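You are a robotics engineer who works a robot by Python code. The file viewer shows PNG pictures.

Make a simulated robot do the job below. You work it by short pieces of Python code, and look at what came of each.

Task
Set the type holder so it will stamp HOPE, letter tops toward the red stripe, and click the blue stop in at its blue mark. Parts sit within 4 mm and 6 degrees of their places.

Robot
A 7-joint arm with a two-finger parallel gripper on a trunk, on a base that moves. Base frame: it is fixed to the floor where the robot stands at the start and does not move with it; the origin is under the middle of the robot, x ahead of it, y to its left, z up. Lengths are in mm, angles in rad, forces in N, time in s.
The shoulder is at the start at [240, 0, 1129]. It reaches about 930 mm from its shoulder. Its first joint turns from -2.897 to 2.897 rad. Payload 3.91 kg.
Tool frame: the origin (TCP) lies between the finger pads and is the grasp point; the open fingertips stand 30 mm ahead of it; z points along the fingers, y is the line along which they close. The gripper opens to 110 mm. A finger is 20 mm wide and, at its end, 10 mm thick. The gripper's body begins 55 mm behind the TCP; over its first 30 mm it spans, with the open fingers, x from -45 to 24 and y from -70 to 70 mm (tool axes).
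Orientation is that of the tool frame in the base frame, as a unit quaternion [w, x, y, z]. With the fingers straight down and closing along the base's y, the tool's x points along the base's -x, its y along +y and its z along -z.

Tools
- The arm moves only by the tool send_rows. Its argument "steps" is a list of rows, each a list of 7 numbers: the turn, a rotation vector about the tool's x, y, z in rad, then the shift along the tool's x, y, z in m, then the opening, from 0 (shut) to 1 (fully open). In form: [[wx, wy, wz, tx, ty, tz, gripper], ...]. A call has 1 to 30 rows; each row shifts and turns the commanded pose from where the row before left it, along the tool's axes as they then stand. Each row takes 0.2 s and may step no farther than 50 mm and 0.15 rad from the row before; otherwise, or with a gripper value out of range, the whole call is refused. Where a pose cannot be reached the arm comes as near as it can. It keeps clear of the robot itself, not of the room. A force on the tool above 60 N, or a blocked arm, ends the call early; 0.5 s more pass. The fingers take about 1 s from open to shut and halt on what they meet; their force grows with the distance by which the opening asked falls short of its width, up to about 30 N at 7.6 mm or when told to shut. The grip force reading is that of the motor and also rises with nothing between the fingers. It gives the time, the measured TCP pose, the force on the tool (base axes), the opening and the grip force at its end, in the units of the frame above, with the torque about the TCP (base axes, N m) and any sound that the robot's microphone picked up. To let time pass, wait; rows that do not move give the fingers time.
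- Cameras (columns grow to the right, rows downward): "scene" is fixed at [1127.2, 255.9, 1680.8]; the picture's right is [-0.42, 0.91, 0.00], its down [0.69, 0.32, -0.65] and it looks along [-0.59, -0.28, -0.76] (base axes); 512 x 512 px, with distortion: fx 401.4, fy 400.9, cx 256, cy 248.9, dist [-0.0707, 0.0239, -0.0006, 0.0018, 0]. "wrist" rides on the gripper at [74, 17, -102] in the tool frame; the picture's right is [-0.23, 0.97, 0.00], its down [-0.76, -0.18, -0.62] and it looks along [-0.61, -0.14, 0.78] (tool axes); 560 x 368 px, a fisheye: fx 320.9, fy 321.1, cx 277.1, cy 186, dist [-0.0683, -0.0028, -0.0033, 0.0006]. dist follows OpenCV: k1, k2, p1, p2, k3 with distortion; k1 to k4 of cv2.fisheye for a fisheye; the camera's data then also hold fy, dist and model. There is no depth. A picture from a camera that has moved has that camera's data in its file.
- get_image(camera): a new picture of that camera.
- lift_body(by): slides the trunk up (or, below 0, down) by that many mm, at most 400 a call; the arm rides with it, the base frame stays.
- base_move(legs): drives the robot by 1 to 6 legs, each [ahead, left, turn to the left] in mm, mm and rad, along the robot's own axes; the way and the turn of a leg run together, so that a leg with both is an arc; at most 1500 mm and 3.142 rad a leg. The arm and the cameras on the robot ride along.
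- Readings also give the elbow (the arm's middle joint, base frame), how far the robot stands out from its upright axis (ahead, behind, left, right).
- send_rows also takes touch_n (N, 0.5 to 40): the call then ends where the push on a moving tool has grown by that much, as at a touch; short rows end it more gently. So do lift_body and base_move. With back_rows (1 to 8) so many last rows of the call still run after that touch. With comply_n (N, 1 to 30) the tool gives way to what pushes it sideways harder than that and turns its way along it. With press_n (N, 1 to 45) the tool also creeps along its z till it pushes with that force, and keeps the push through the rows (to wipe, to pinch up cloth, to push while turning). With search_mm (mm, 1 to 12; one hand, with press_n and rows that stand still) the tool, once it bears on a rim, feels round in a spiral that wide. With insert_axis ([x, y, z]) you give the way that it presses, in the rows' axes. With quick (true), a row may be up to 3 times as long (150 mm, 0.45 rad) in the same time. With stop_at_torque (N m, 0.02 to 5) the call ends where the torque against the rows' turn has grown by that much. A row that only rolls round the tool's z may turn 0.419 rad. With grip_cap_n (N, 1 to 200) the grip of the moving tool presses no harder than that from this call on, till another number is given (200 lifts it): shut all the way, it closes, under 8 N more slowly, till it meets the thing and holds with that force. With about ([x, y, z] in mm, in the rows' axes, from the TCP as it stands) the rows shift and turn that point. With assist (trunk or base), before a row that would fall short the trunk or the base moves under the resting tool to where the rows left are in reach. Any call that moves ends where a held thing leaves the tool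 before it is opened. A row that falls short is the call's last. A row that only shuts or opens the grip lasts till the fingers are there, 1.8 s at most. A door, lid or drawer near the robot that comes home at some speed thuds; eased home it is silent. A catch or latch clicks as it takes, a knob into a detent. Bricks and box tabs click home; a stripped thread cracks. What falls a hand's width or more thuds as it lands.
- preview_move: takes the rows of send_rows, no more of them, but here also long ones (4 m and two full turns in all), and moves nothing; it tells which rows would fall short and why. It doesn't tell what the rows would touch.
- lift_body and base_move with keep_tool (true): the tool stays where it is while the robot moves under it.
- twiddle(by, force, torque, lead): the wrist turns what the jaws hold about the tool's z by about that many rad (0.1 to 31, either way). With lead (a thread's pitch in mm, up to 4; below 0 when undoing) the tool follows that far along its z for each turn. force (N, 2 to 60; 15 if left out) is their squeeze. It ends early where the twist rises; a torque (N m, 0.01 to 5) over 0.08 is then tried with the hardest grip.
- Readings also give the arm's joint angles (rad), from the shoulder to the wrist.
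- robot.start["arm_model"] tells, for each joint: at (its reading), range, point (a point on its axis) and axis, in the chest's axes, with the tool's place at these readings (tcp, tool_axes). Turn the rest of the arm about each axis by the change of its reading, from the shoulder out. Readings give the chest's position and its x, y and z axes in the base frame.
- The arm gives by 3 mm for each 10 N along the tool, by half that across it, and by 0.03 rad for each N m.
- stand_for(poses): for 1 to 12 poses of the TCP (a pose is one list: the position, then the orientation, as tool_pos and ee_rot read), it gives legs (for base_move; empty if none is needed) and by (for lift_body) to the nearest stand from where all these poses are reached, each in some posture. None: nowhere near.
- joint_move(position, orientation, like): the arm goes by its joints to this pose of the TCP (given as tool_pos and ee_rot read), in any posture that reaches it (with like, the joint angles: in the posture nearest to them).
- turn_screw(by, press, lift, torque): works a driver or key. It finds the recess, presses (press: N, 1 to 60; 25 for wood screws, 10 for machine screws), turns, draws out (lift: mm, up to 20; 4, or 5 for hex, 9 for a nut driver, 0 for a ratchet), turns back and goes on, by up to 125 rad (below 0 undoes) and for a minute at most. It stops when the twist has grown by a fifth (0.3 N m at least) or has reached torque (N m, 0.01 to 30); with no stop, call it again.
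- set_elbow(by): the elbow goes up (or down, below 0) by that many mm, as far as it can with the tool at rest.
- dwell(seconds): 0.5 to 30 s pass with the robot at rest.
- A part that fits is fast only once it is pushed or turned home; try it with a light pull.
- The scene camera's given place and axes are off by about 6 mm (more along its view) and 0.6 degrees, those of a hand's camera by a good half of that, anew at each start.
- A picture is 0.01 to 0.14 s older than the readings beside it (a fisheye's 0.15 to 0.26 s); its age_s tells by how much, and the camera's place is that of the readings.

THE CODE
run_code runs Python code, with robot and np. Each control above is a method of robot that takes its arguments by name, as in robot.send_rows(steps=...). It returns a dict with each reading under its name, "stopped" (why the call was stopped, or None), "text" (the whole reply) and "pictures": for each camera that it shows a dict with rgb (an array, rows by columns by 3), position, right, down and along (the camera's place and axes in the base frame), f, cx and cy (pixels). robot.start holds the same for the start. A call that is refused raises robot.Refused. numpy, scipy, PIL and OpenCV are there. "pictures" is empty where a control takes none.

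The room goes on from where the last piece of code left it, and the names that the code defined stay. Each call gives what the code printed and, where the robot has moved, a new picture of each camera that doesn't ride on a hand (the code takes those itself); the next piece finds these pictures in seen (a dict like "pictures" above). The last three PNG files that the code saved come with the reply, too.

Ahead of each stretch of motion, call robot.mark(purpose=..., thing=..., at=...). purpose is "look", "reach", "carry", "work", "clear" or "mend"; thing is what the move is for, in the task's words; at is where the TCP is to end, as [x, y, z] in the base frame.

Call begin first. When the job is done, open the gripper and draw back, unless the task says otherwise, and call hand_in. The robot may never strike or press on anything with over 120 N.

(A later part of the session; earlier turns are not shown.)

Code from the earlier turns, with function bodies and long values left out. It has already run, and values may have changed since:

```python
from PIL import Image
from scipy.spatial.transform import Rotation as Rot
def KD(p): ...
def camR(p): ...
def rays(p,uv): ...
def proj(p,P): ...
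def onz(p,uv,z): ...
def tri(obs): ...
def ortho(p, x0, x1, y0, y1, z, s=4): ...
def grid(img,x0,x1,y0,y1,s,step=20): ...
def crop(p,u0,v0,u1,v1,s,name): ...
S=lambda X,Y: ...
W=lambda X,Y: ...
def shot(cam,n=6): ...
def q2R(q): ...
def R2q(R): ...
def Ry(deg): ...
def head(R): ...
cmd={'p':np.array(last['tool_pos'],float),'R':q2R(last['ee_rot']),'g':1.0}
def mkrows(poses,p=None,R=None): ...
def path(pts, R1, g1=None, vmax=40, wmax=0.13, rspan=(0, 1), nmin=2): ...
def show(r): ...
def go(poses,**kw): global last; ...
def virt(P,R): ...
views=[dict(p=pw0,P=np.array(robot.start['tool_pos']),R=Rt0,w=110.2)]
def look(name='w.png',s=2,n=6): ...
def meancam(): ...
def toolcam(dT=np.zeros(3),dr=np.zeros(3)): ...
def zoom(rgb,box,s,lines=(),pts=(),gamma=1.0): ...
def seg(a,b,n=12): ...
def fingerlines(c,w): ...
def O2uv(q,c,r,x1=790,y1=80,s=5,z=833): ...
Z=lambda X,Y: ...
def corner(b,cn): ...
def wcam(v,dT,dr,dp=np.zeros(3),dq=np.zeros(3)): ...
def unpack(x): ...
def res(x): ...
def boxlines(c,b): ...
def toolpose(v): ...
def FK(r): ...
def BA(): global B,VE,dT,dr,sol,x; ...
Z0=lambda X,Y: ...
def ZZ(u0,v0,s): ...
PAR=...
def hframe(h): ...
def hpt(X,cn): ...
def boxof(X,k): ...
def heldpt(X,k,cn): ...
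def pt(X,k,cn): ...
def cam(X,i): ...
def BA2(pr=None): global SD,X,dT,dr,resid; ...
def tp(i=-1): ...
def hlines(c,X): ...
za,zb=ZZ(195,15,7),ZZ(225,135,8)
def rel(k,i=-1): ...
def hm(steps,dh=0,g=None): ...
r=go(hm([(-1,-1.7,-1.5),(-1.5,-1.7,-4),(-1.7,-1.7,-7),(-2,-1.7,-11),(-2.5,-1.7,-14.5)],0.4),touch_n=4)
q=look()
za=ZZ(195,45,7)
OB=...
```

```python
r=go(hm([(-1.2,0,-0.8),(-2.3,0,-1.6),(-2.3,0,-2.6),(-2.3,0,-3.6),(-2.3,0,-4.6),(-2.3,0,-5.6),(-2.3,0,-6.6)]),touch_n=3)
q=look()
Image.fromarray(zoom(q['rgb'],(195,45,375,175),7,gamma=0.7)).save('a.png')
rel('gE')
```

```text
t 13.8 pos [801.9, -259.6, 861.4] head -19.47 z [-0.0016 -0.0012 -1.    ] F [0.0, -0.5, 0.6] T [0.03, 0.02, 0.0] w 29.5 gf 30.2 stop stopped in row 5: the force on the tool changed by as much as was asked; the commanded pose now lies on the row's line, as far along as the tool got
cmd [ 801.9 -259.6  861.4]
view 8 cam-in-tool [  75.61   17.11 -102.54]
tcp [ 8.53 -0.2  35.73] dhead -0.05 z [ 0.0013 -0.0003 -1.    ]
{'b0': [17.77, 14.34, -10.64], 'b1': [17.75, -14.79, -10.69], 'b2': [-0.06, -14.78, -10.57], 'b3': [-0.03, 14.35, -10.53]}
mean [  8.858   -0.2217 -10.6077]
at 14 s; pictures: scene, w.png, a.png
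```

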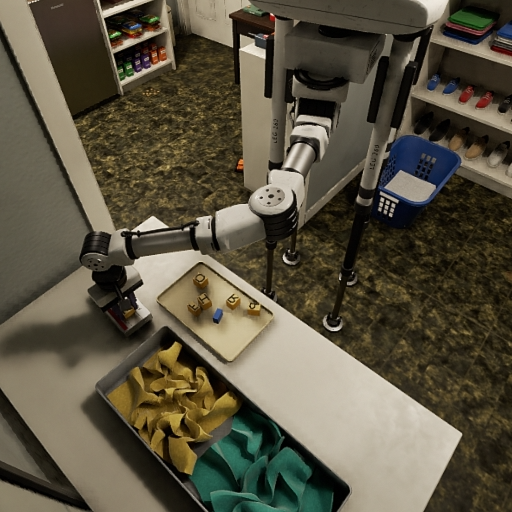

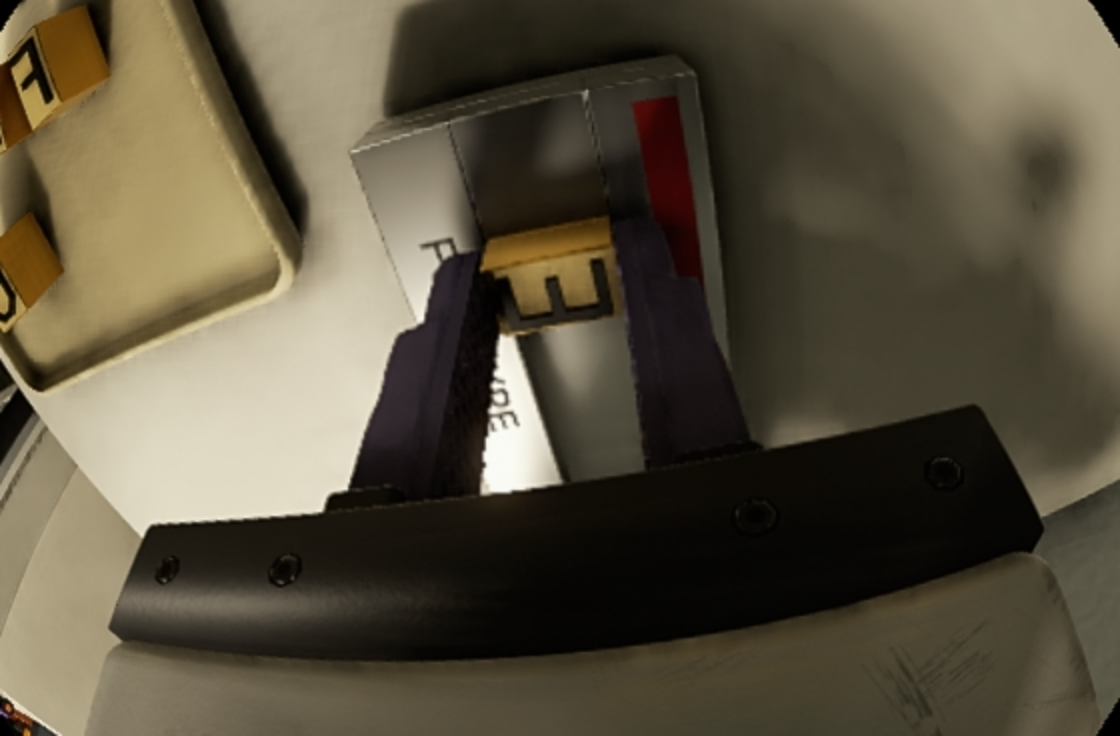

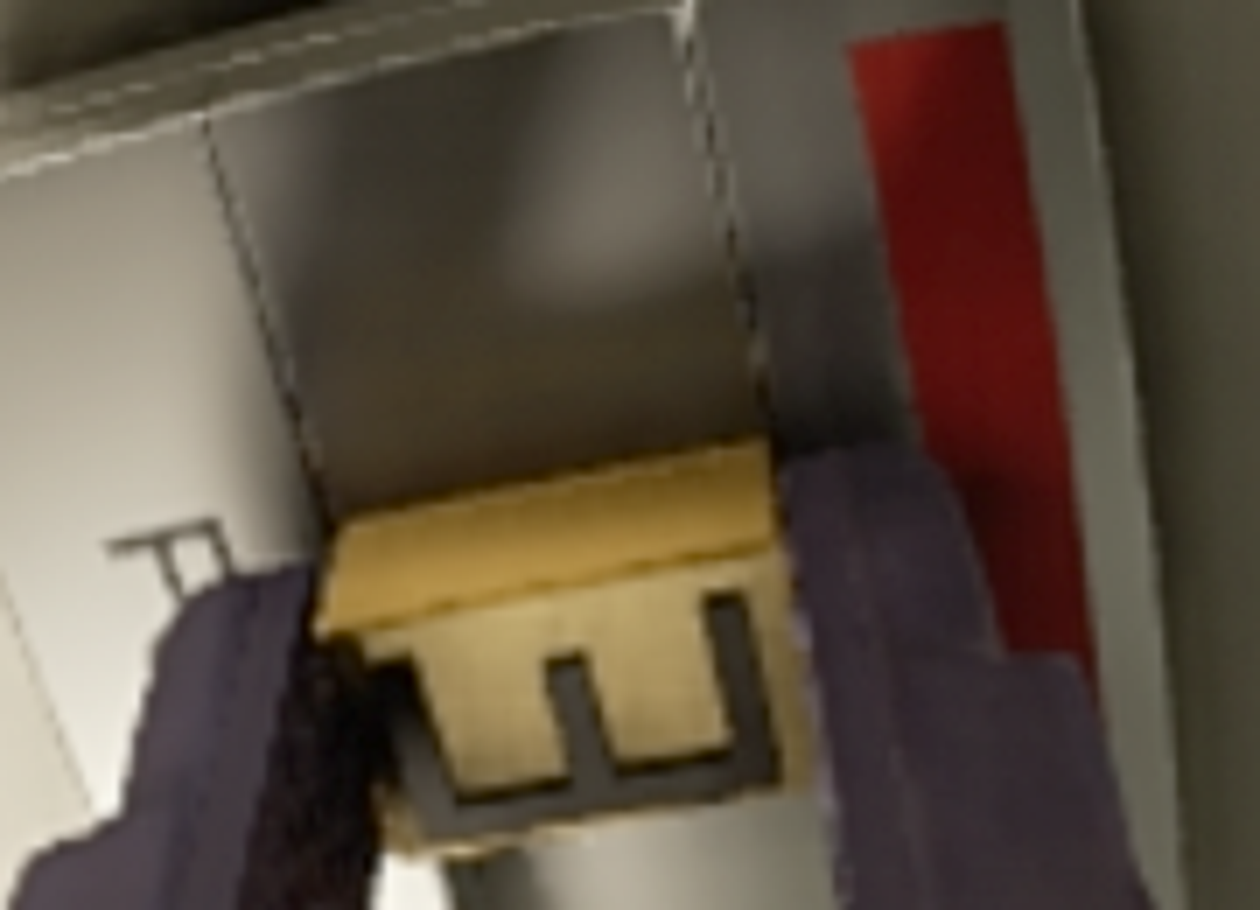

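```python
za=ZZ(195,45,7)
OB+=[(8,'h',cn,za(*c)) for cn,c in {'s00':(331,524),'s01':(773,434),'m00':(202,113),'m01':(683,5),'r00':(845,44),'r01':(1003,20)}.items()]
OB+=[(8,'h',cn,W(*c)) for cn,c in {'o01':(696,72),'o00':(350,152.5)}.items()]
BA2(['h','dim','gE','v8','P']); rel('gE')
p0=cmd['p'].copy()
robot.mark(purpose='clear',thing='E type',at=(p0+[0,0,24]).tolist())
r=go(hm([(0,0,0),(0,0,9),(0,0,24)],g=0.38))
Pp=np.r_[X['P'][:2],850]
robot.mark(purpose='reach',thing='P type',at=Pp.tolist())
r=go(path([(790,-245,925),(690,-110,935),Pp+[0,0,75],Pp+[0,0,24]],Ry(X['P'][2]),0.38,vmax=38,rspan=(0.02,0.9)))
q=look(); i=len(views)-1
Image.fromarray(zoom(q['rgb'],(180,45,380,205),6,boxlines(cam(X,i),boxof(X,'P')),gamma=0.7)).save('a.png')
print(tp())
```

```text
dim [ 29.1301 829.3813 804.3207 826.8989] +- [0.08 0.87 0.89 0.95]
h [ 805.3757 -250.755   -19.3332  825.8794  105.4701   30.5841   30.8247   39.6053  799.9418   10.7086] +- [0.34 0.53 0.1  1.2  0.62 0.21 0.2  0.23 1.46 0.41]
gE [-0.4674 -0.0573 21.2818 -0.0019  0.0079 -0.    ] +- [0.56 0.16 1.07 0.   0.01 0.  ]
P [654.3719  17.1783 -72.9636  20.4113] +- 
v8 [-0.078  -0.0998  0.1078 -0.0002  0.     -0.0002] +- 
rms 0.9715768957593258
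tcp [ 8.8  -0.26 35.93] dhead -0.09 z [ 0.0014 -0.0003 -1.    ]
{'b0': [18.07, 14.27, -10.44], 'b1': [18.02, -14.86, -10.49], 'b2': [0.21, -14.83, -10.37], 'b3': [0.26, 14.3, -10.33]}
mean [  9.1405  -0.2838 -10.4091]
t 15.3 pos [802.3, -258.8, 886.5] head -19.47 z [-0.0016 -0.0012 -1.    ] F [0.1, 0.3, 0.0] T [-0.03, -0.01, 0.01] w 41.1 gf 0.1 stop None
cmd [ 801.9 -259.6  885.4]
t 18.0 pos [655.0, 17.1, 875.3] head -72.86 z [ 0.0014  0.0043 -1.    ] F [0.3, -0.3, -0.2] T [0.03, 0.02, 0.02] w 41.1 gf 0.1 stop None
cmd [654.4  17.2 874. ]
view 9 cam-in-tool [  73.38   16.   -101.77]
(array([654.5804,  17.5932, 875.2165]), array([[ 0.9557,  0.2945,  0.002 ],
       [ 0.2945, -0.9557,  0.0045],
       [ 0.0032, -0.0037, -1.    ]]))
at 18 s; pictures: scene, w.png, a.png
```

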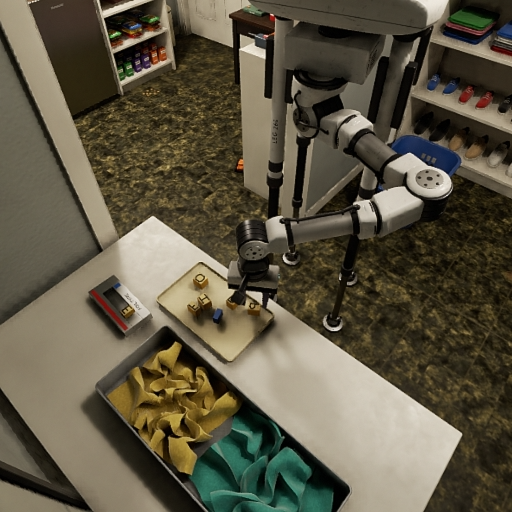

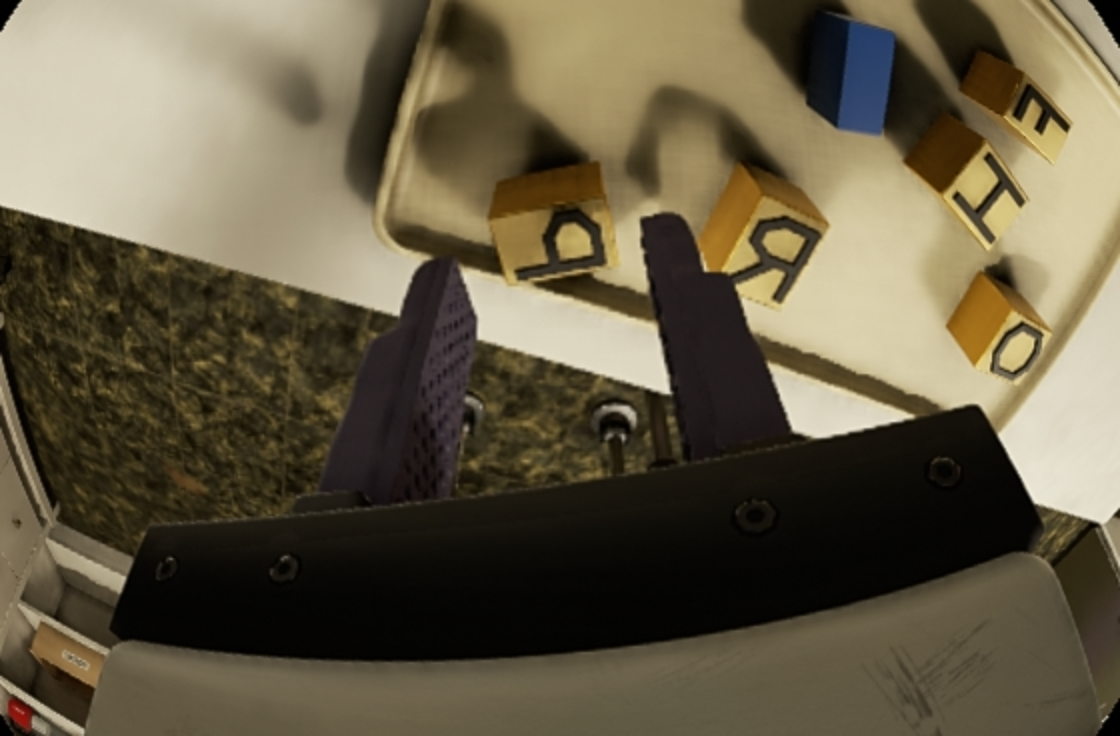

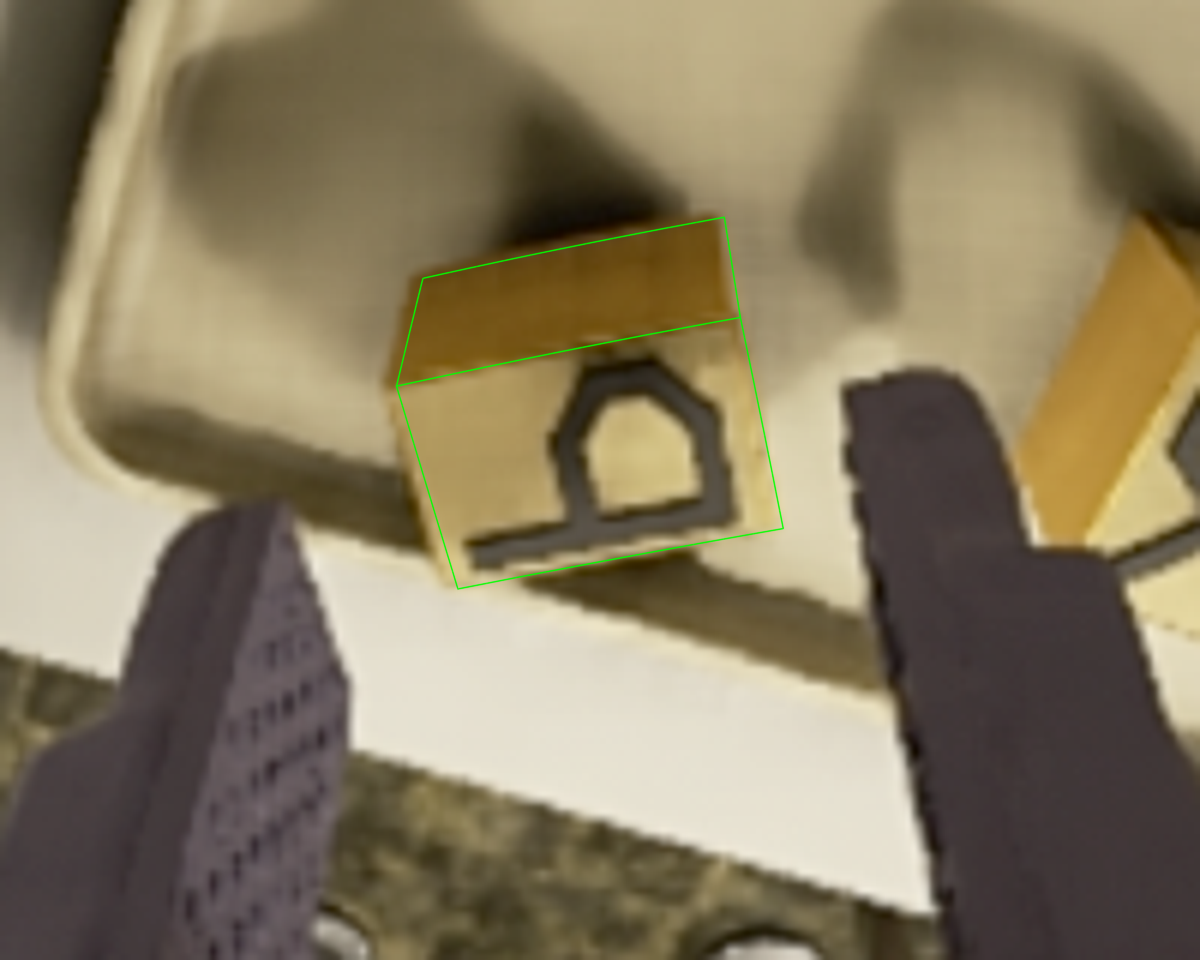

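```python
za=ZZ(180,45,6)
OB+=[(9,'P',cn,za(*c)) for cn,c in {'t2':(387,389),'t3':(735,319),'t1':(450,592),'t0':(778,530),'b2':(413,275),'b3':(719,210)}.items()]
BA2(['dim','dT','P','v9'])
P,R=tp(); d=np.r_[X['P'][:2],X['dim'][1]+20.7]-P; print(d)
Image.fromarray(zoom(views[9]['p']['rgb'],(390,0,550,200),6,gamma=0.7)).save('b.png')
Rc=Rot.from_rotvec([-0.003,0.0015,0]).as_matrix()@cmd['R']
pl=path([cmd['p']+d],Rc,0.36,vmax=11); pl.append((pl[-1][0],pl[-1][1],0.0))
r=go(pl)
q=look(); print(tp())
Image.fromarray(zoom(q['rgb'],(210,70,350,190),8,gamma=0.7)).save('a.png')
```

```text
dT [-2.168   0.3702  1.6394] +- [0.39 0.22 0.68]
dim [ 29.1696 829.6672 804.5405 827.1206] +- [0.08 0.73 0.76 0.82]
P [654.4402  17.4138 -72.9506  20.4916] +- 
v9 [-0.061  -0.2894 -0.3186 -0.0004  0.0004 -0.0001] +- 
rms 0.9726208778717663
[ -0.0792   0.11   -24.5306]
t 20.2 pos [654.0, 17.3, 851.5] head -72.86 z [ 0.  0. -1.] F [0.3, -1.1, -0.6] T [0.05, -0.02, 0.0] w 29.4 gf 30.1 stop None
cmd [654.3  17.3 849.5]
view 10 cam-in-tool [  73.     16.75 -102.3 ]
(array([653.5165,  17.2513, 851.6815]), array([[ 0.9555,  0.2951,  0.0006],
       [ 0.2951, -0.9555, -0.0005],
       [ 0.0004,  0.0007, -1.    ]]))
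at 20 s; pictures: scene, b.png, w.png, a.png
```

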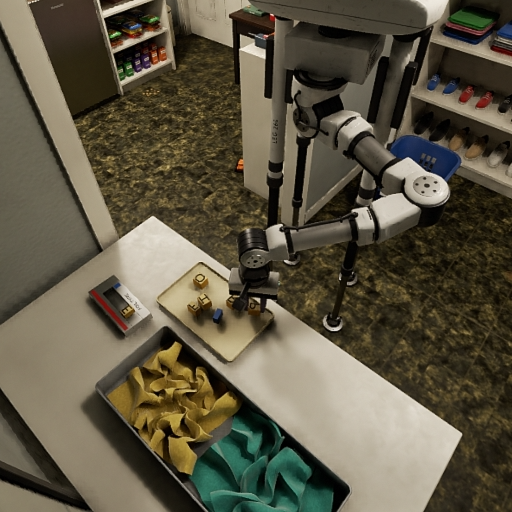

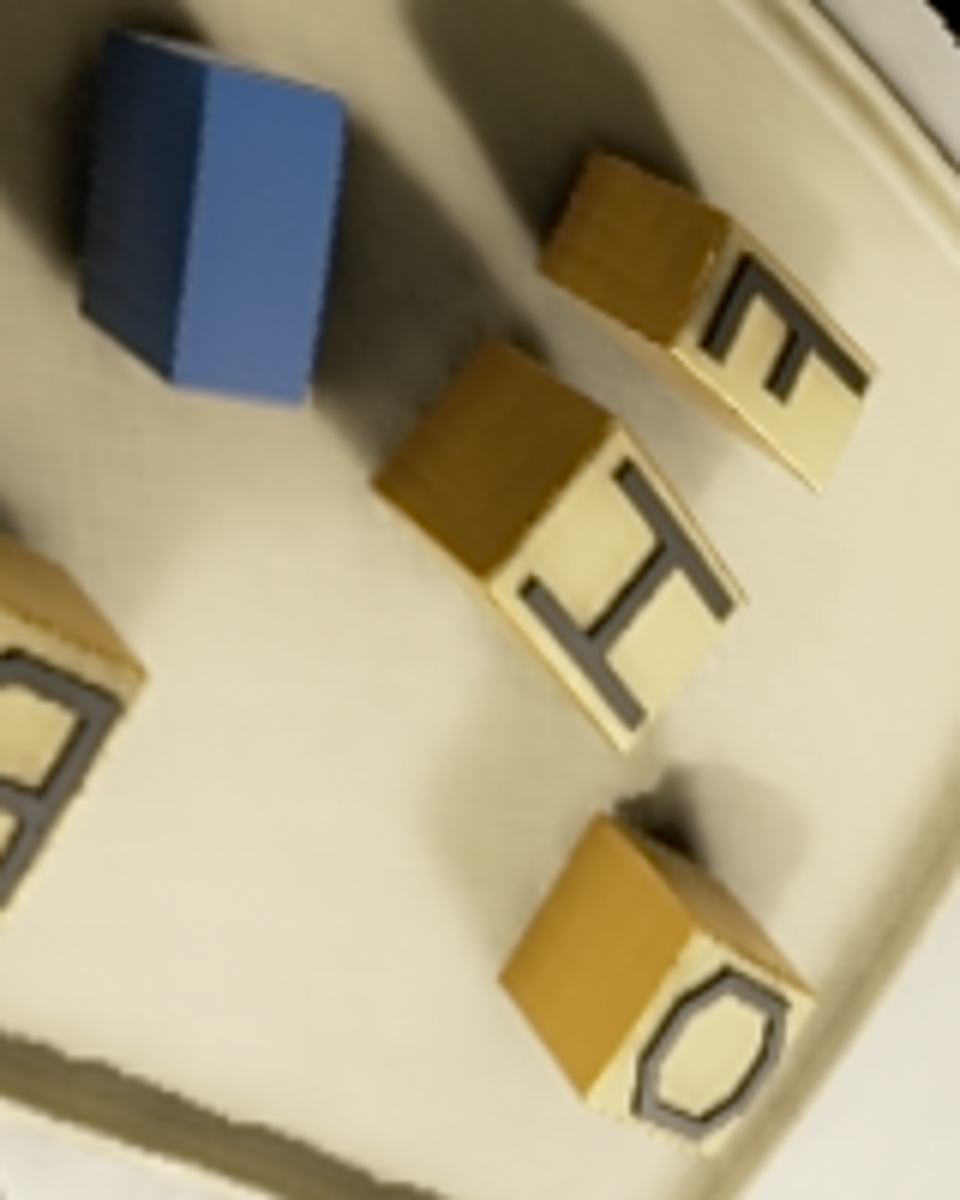

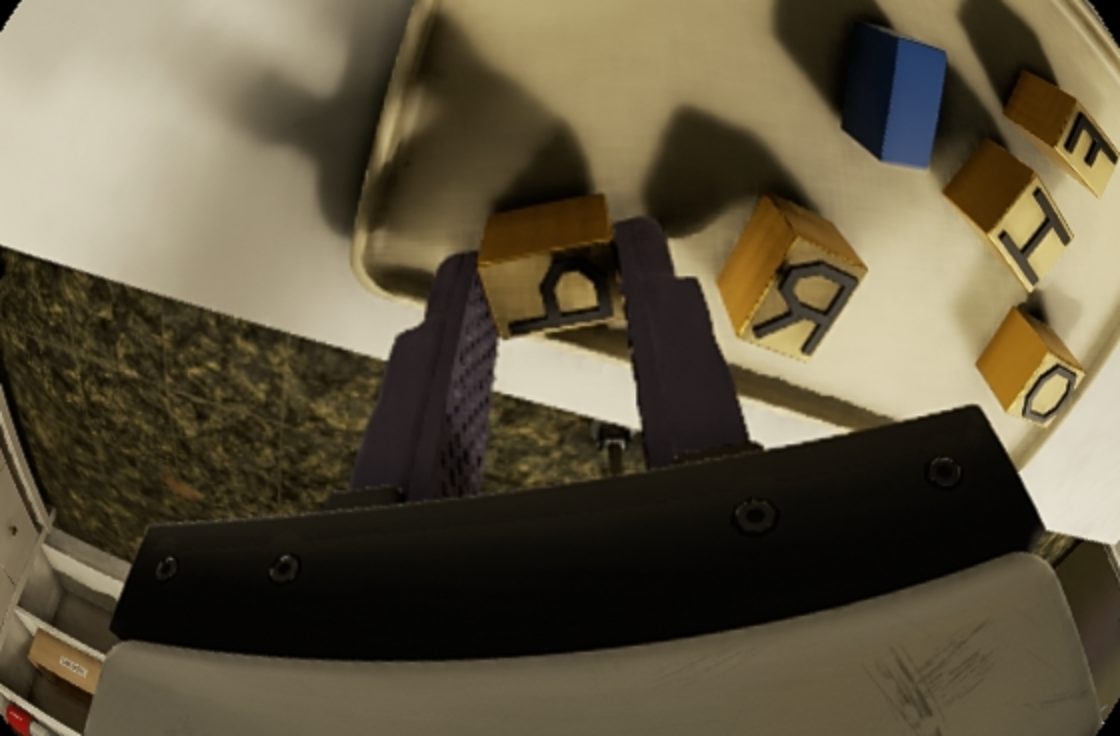

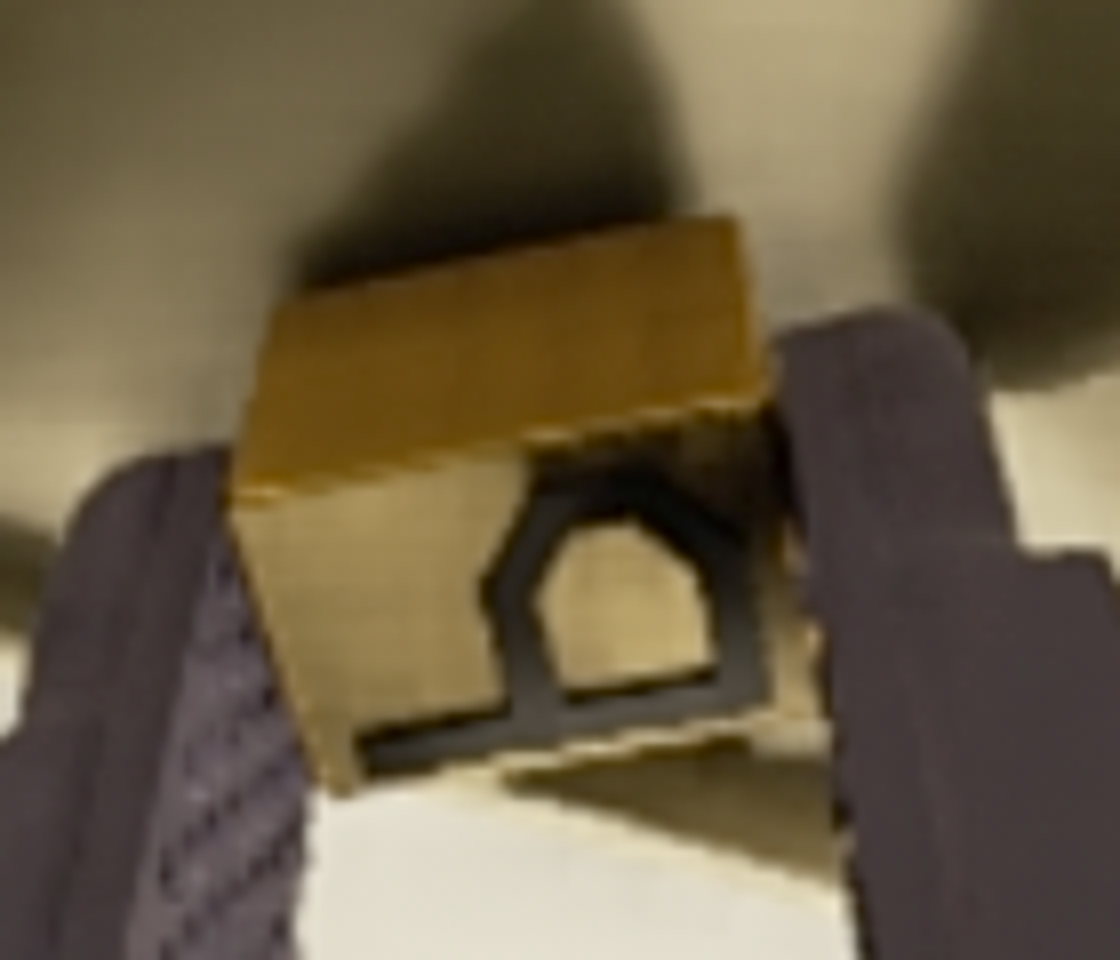

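```python
zb=ZZ(390,0,6); zg=ZZ(210,70,8)
OB+=[(9,'S',cn,zb(*c)) for cn,c in {'t3':(211,62),'t0':(349,98),'t1':(307,407),'t2':(171,385),'b3':(107,29),'b2':(79,311)}.items()]
OB+=[(9,'H',cn,zb(*c)) for cn,c in {'t0':(620,417),'t1':(748,598),'t2':(624,754),'t3':(484,582),'b0':(498,337),'b3':(370,484)}.items()]
OB+=[(9,'O',cn,zb(*c)) for cn,c in {'t0':(700,926),'t1':(819,995),'t3':(585,1104),'t2':(706,1164),'b0':(603,812),'b3':(497,977)}.items()]
def addheld(k,d):
    global OB
    PAR['g'+k]=(np.array([0,0,22,0,0,0.]),np.array([0,0,22,0,0,0.]),np.array([5,.3,5,.005,.02,.005]))
    OB=[o for o in OB if o[1]!='g'+k]+[('t','g'+k,cn,zg(*c)) for cn,c in d.items()]
addheld('P',{'t2':(229,502),'t3':(760,399),'b2':(275,303),'b3':(735,210),'t1':(323,802)})
BA2(['dim','dT','h','gP','gE','P','O','H','S'])
o,U,V=hframe(X['h'])
bias=np.array([0.1,0.2,1.3])
tgt=o+U*(18.1+10.3+3.8+X['gP'][0])+[0,0,X['gP'][2]+25.1+5.5]
robot.mark(purpose='carry',thing='P type',at=(o+U*28.6+[0,0,36]).tolist())
r=go(path([cmd['p']+[0,0,85],(730,-150,925),tgt-bias+U*4+[0,0,70],tgt-bias],Ry(X['h'][2]),0,vmax=32,rspan=(0.08,0.85)))
q=look(); i=len(views)-1; rel('gP')
Image.fromarray(zoom(q['rgb'],(195,0,375,140),7,gamma=0.7)).save('a.png')
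Image.fromarray(zoom(q['rgb'],(225,135,365,255),8,gamma=0.7)).save('c.png')
```

```text
dT [-2.2361  0.285   1.9636] +- [0.36 0.19 0.66]
dim [ 29.1652 829.4858 804.388  827.2419] +- [0.07 0.74 0.76 0.79]
h [ 805.3792 -250.8083  -19.3871  825.7393  105.6458   30.5854   30.8446   39.6043  799.9127   10.7163] +- [0.32 0.46 0.09 1.11 0.62 0.21 0.2  0.23 1.39 0.41]
gE [-0.601  -0.0543 21.5145 -0.0023  0.0065  0.0003] +- [0.48 0.15 0.96 0.   0.01 0.  ]
P [654.5734  17.2891 -72.9657  20.4592] +- 
S [710.0695 -56.3576   4.2063  13.901 ] +- 
O [ 636.3654 -148.1344   77.3348   26.1926] +- 
H [ 688.0048 -106.4719   62.1145   23.2069] +- 
gP [ 0.376  -0.1345 20.2666 -0.0034  0.0103  0.0025] +- [0.46 0.15 0.93 0.   0.01 0.  ]
rms 0.9776229745722693
t 23.5 pos [793.9, -281.8, 877.1] head -19.22 z [ 0.0033  0.0023 -1.    ] F [0.2, 0.6, -1.3] T [-0.01, 0.0, 0.01] w 29.4 gf 30.3 stop None
cmd [ 794.5 -281.7  875.3]
view 11 cam-in-tool [  74.47   17.28 -101.32]
tcp [32.8  -0.46 51.08] dhead 0.11 z [-0.0033  0.0031 -1.    ]
{'b0': [42.26, 14.21, 5.67], 'b1': [42.24, -14.95, 5.48], 'b2': [21.78, -14.95, 5.76], 'b3': [21.8, 14.22, 5.95]}
mean [32.0202 -0.3676  5.7188]
at 24 s; pictures: scene, w.png, a.png, c.png
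```

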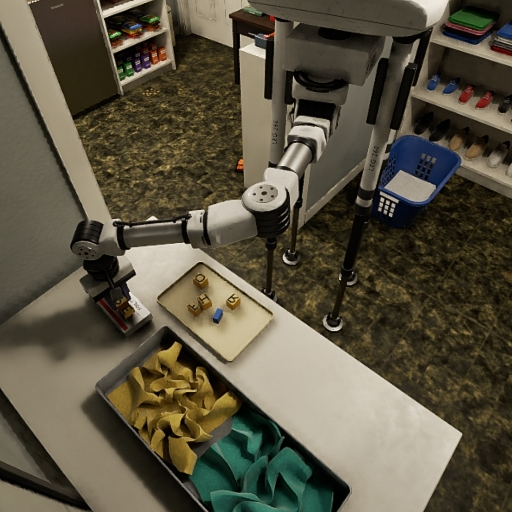

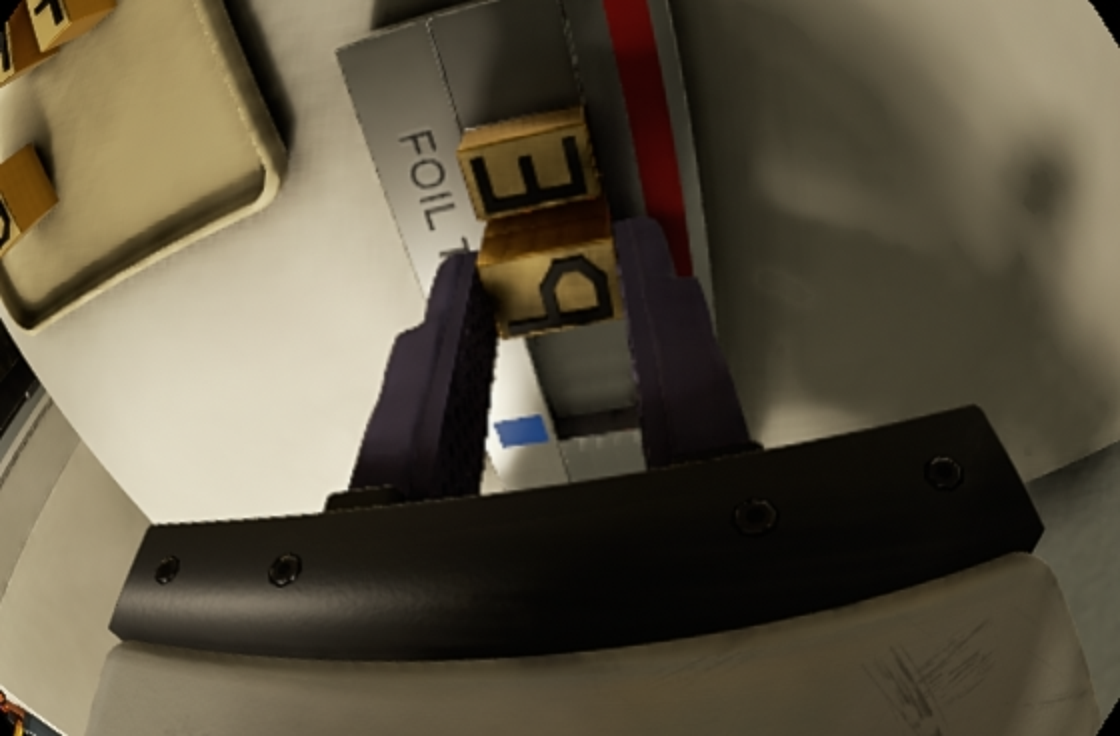

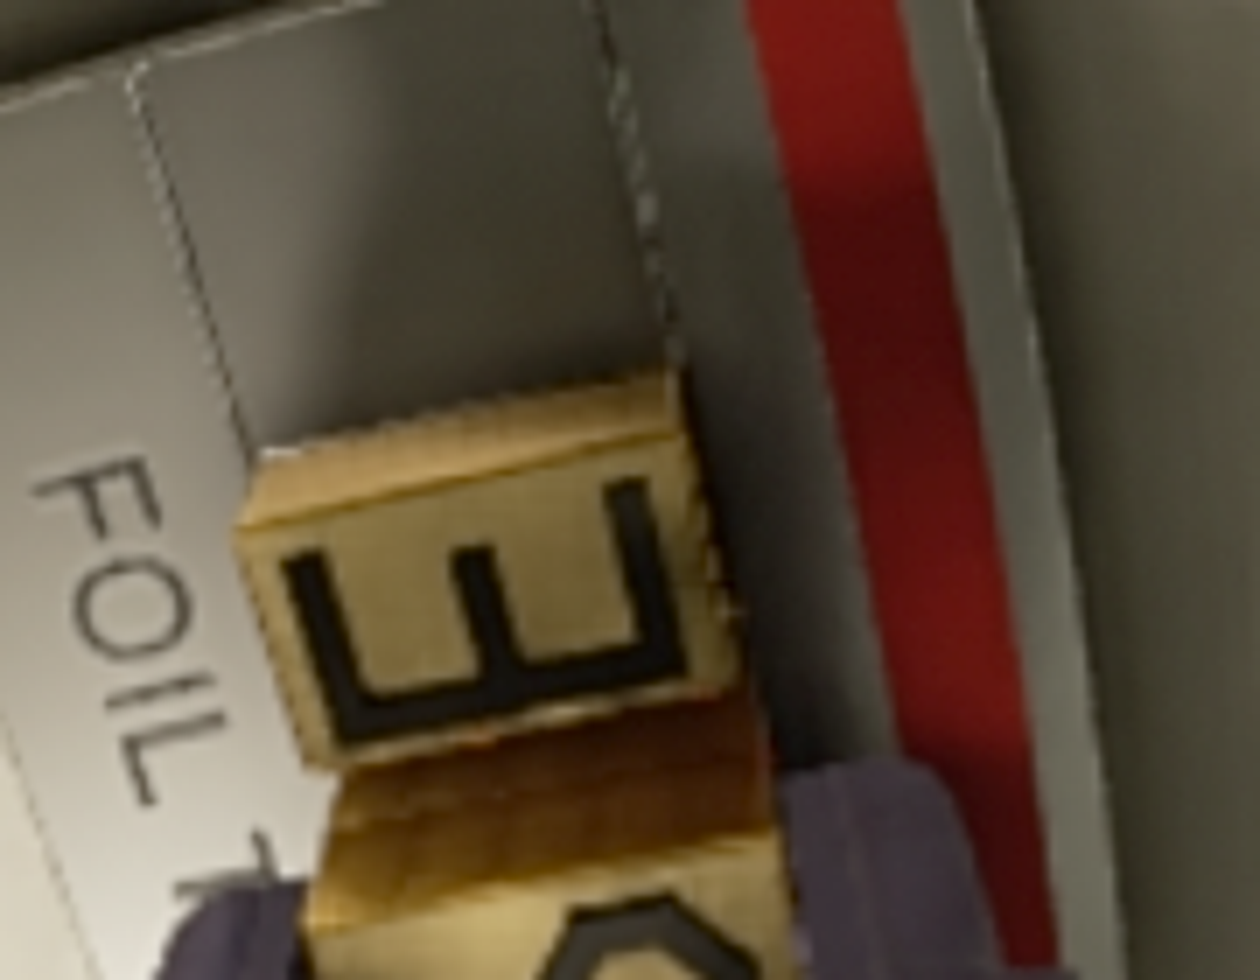

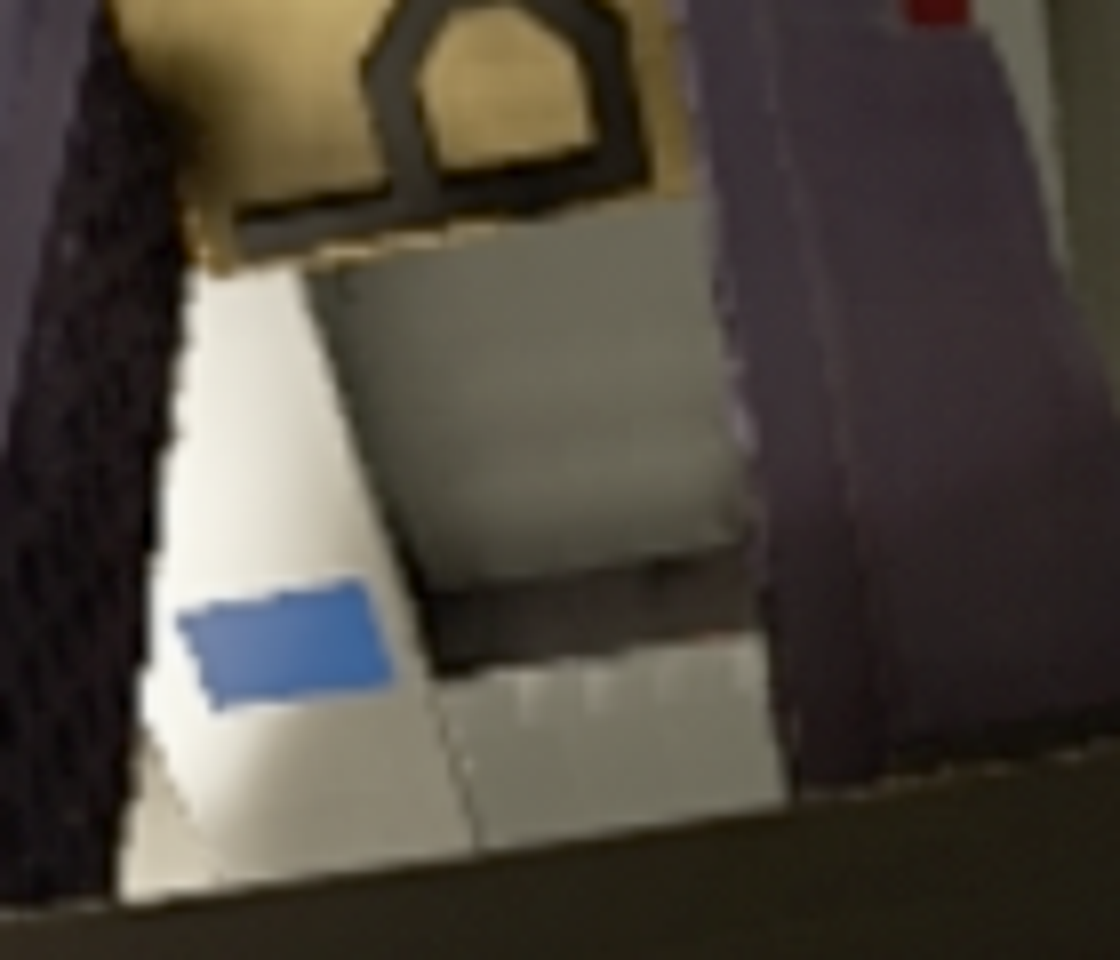

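```python
_pt=pt
def setpt(X,k,cn):
    u,v,a,dz=X[k]; b=boxof(X,k[1]); o,U,V=hframe(X['h']); c=o+U*u+V*v; zb=X['h'][3]-X['h'][9]+dz
    return corner([c[0],c[1],X['h'][2]+a,b[3],b[4],zb+b[5]-b[6],zb],cn)
def pt(X,k,cn): return setpt(X,k,cn) if k[0]=='i' else _pt(X,k,cn)
def addset(k,u): PAR['i'+k]=(np.array([u,0,0,0.]),np.array([u,0,0,0.]),np.array([3,1,2,.2]))
addset('E',9.1)
za,zb=ZZ(195,0,7),ZZ(225,135,8)
OB+=[(11,'h',cn,za(*c)) for cn,c in {'s00':(250,461),'s01':(682,361),'m00':(126,66)}.items()]+[(11,'h','o00',W(336,50))]
OB+=[(11,'iE',cn,za(*c)) for cn,c in {'t2':(232,529),'t3':(686,429),'t1':(306,776),'t0':(738,687)}.items()]
OB+=[(11,'h',cn,zb(*c)) for cn,c in {'s10':(434,682),'k00':(173,611),'k01':(360,575),'k11':(397,683),'k10':(213,713),'d10':(423,594)}.items()]
BA2(['dim','dT','h','gP','iE','E','P','v11']); rel('gP')
```

```text
dT [-2.1907  0.3092  1.9393] +- [0.36 0.19 0.66]
dim [ 29.1821 829.4786 804.3767 827.2331] +- [0.07 0.73 0.76 0.78]
h [ 805.4796 -250.3477  -19.3743  826.8207  105.204    30.4485   30.5981   39.3357  801.1744   10.5649] +- [0.28 0.37 0.08 0.92 0.45 0.16 0.15 0.17 1.2  0.32]
E [741.3211  -5.5331  38.2449  17.9416] +- 
P [654.5432  17.2966 -72.9985  20.4653] +- 
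gP [ 0.3672 -0.1359 20.2853 -0.0035  0.0101  0.0027] +- [0.45 0.15 0.93 0.   0.01 0.  ]
iE [ 9.5853 -0.0497 -0.4326  0.0434] +- 
v11 [ 0.6558 -0.1495 -0.348   0.0001 -0.0007 -0.0016] +- 
rms 0.9791876422604219
tcp [33.19  0.26 49.65] dhead 0.01 z [-0.0036  0.0038 -1.    ]
{'b0': [42.68, 14.95, 4.23], 'b1': [42.6, -14.23, 4.02], 'b2': [22.14, -14.18, 4.3], 'b3': [22.21, 15.0, 4.51]}
mean [32.4081  0.3834  4.2669]
at 24 s; pictures: none, as the robot has not moved
```

```python
def tilt(zu,zv):
    o,U,V=hframe(X['h']); cmdR=Rot.from_rotvec(V*zu-U*zv).as_matrix(); return cmdR   # cancels a lean (zu,zv)
def hm(steps,dh=0,g=None,lean=(0,0)):
    o,U,V=hframe(X['h']); R=tilt(*lean)@Rot.from_rotvec([0,0,np.radians(dh)]).as_matrix()@cmd['R']; g=cmd['g'] if g is None else g
    return [(cmd['p']+U*a+V*b+np.array([0,0,c]),R,g) for a,b,c in steps]
o,U,V=hframe(X['h']); print(np.array([U,V])@(tilt(-.0036,.0038)@tp()[1][:,2]))
dv=-0.3
r=go(hm([(-.4,dv,-2),(-1,dv,-5),(-2,dv,-8.5),(-3,dv,-11.5),(-3.7,dv,-13),(-3.8,dv,-14.2),(-3.8,dv,-15.2),(-3.8,dv,-16.2),(-3.8,dv,-17.2),(-3.8,dv,-18.2),(-3.8,dv,-19.2)],lean=(-.002,.002)),touch_n=3.5)
q=look(); rel('gP')
Image.fromarray(zoom(q['rgb'],(195,0,375,140),7,gamma=0.7)).save('a.png')
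```

```text
[-0. -0.]
t 25.5 pos [795.5, -279.7, 861.0] head -19.28 z [-0.0009 -0.0056 -1.    ] F [-0.7, -4.4, -1.8] T [-0.09, 0.01, 0.01] w 29.4 gf 30.1 stop stopped in row 8: the force on the tool changed by as much as was asked; the commanded pose now lies on the row's line, as far along as the tool got
cmd [ 795.5 -279.7  861. ]
view 12 cam-in-tool [  73.1    17.44 -101.79]
tcp [31.44  0.54 34.12] dhead 0.08 z [ 0.0053  0.0018 -1.    ]
{'b0': [41.31, 15.15, -11.24], 'b1': [41.27, -14.03, -11.4], 'b2': [20.81, -14.0, -11.3], 'b3': [20.85, 15.18, -11.14]}
mean [ 31.0582   0.573  -11.2685]
at 26 s; pictures: scene, w.png, a.png
```

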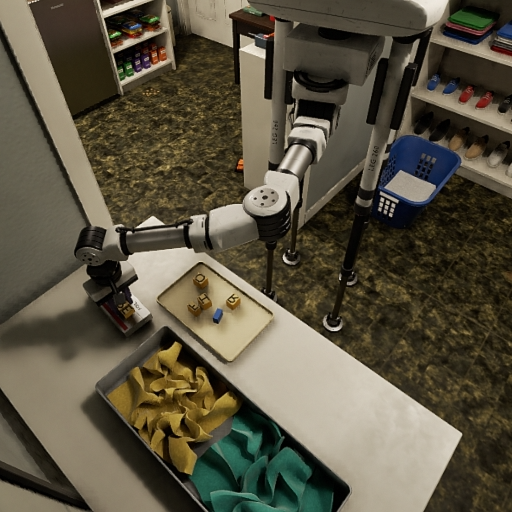

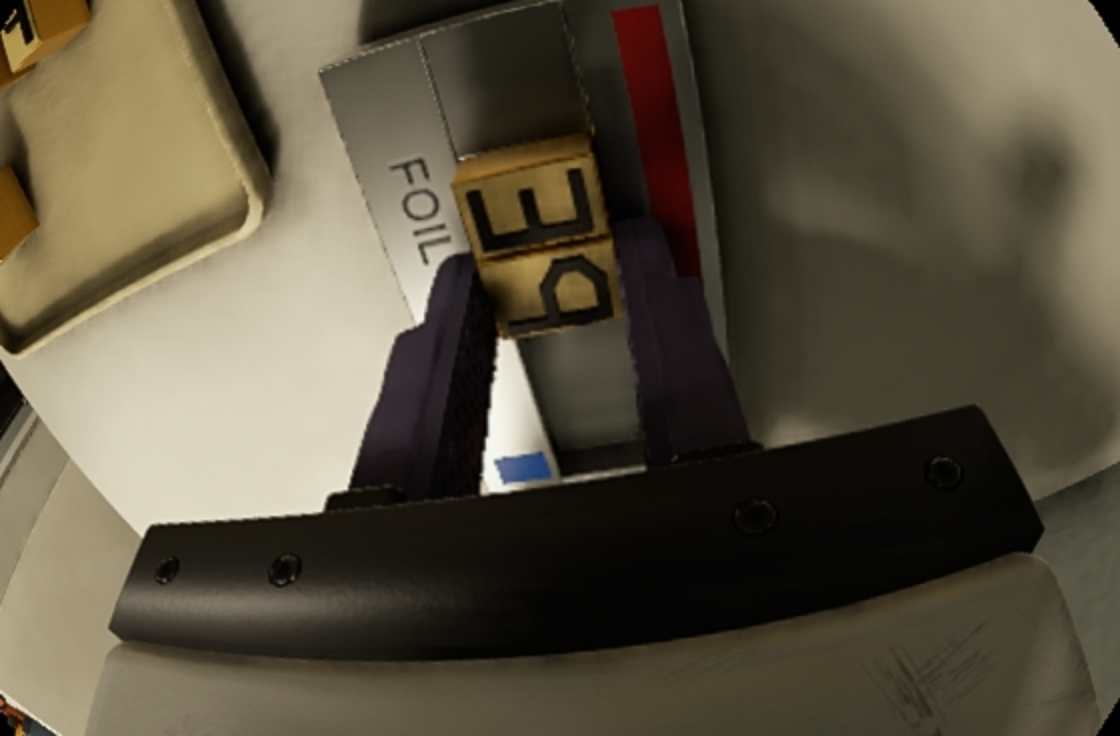

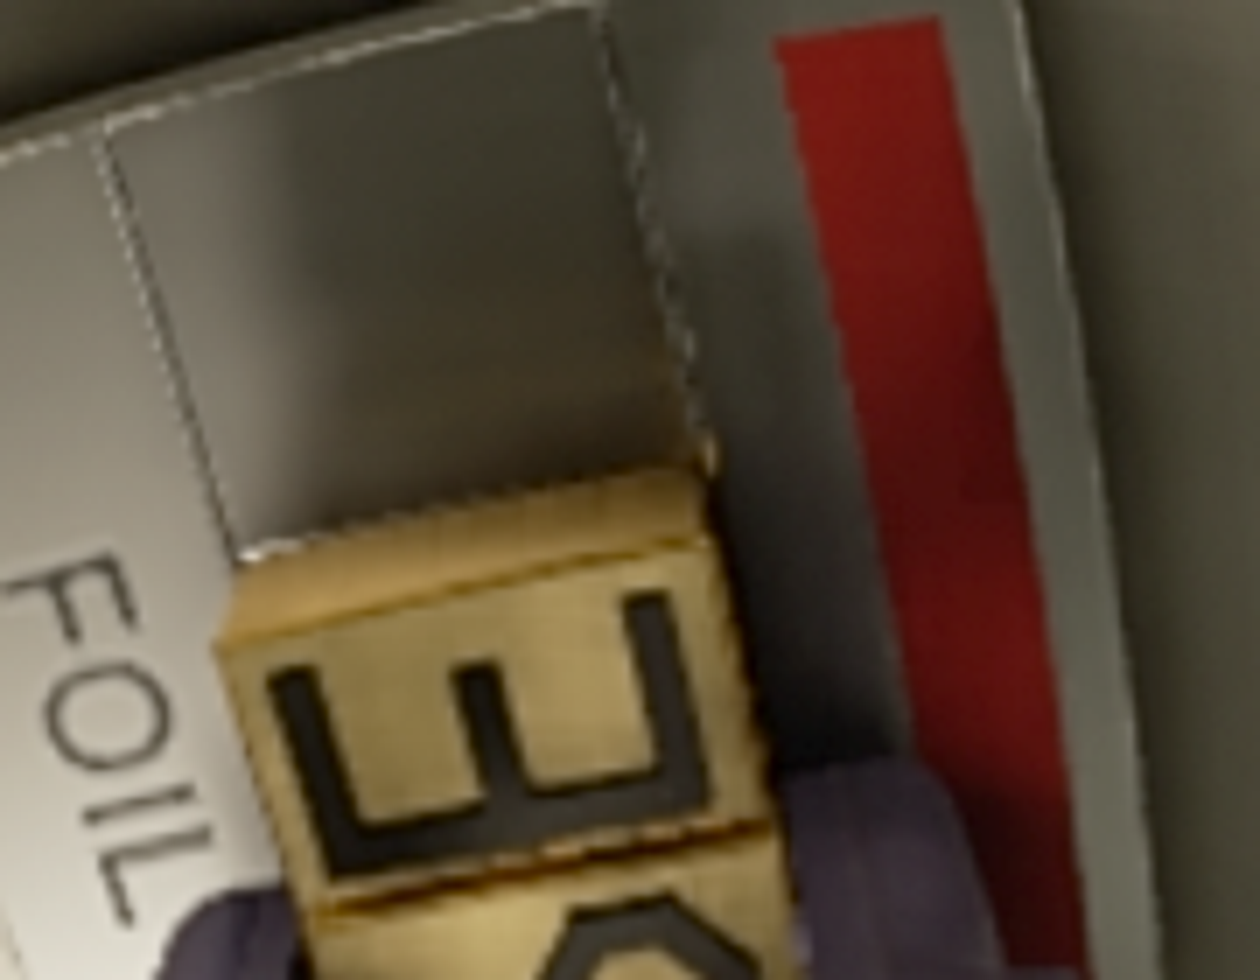

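```python
za=ZZ(195,0,7)
OB+=[(12,'h',cn,za(*c)) for cn,c in {'s00':(236,567),'s01':(705,459),'m00':(98,130),'m01':(596,0),'r00':(774,38),'r01':(938,14)}.items()]+[(12,'h','o00',W(318.5,70.5)),(12,'h','k00',W(494.5,457.5)),(12,'h','k01',W(543,451.5)),(12,'h','s10',W(562,476.5))]
OB+=[(12,'iE',cn,za(*c)) for cn,c in {'t2':(211,648),'t3':(712,535),'t1':(298,912),'t0':(769,817)}.items()]
BA2(['dim','h','gP','iE','E','P','v12']); rel('gP')
Image.fromarray(zoom(q['rgb'],(215,55,335,185),8,gamma=0.8)).save('a.png')
```

```text
dim [ 29.2216 829.3754 804.2531 827.1278] +- [0.07 0.73 0.75 0.78]
h [ 805.5415 -250.6035  -19.3277  826.6532  105.2309   30.4625   30.6693   39.3603  801.0438   10.5287] +- [0.25 0.36 0.08 0.86 0.4  0.14 0.14 0.15 1.14 0.29]
E [741.36    -5.6049  38.23    18.0432] +- 
P [654.4757  17.2768 -73.0113  20.4904] +- 
gP [ 0.333  -0.1391 20.3379 -0.0035  0.0101  0.0027] +- [0.46 0.15 0.93 0.   0.01 0.  ]
iE [ 9.3837 -0.0446 -0.2925  0.0591] +- 
v12 [-0.2749  0.9126  0.333   0.0001  0.0005 -0.0025] +- 
rms 0.9863305693003931
tcp [30.45 -0.19 34.62] dhead -0.11 z [ 0.0054  0.0013 -1.    ]
{'b0': [40.42, 14.38, -10.82], 'b1': [40.28, -14.84, -10.96], 'b2': [19.79, -14.74, -10.86], 'b3': [19.93, 14.48, -10.72]}
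mean [ 30.1058  -0.18   -10.8409]
at 26 s; pictures: a.png
```

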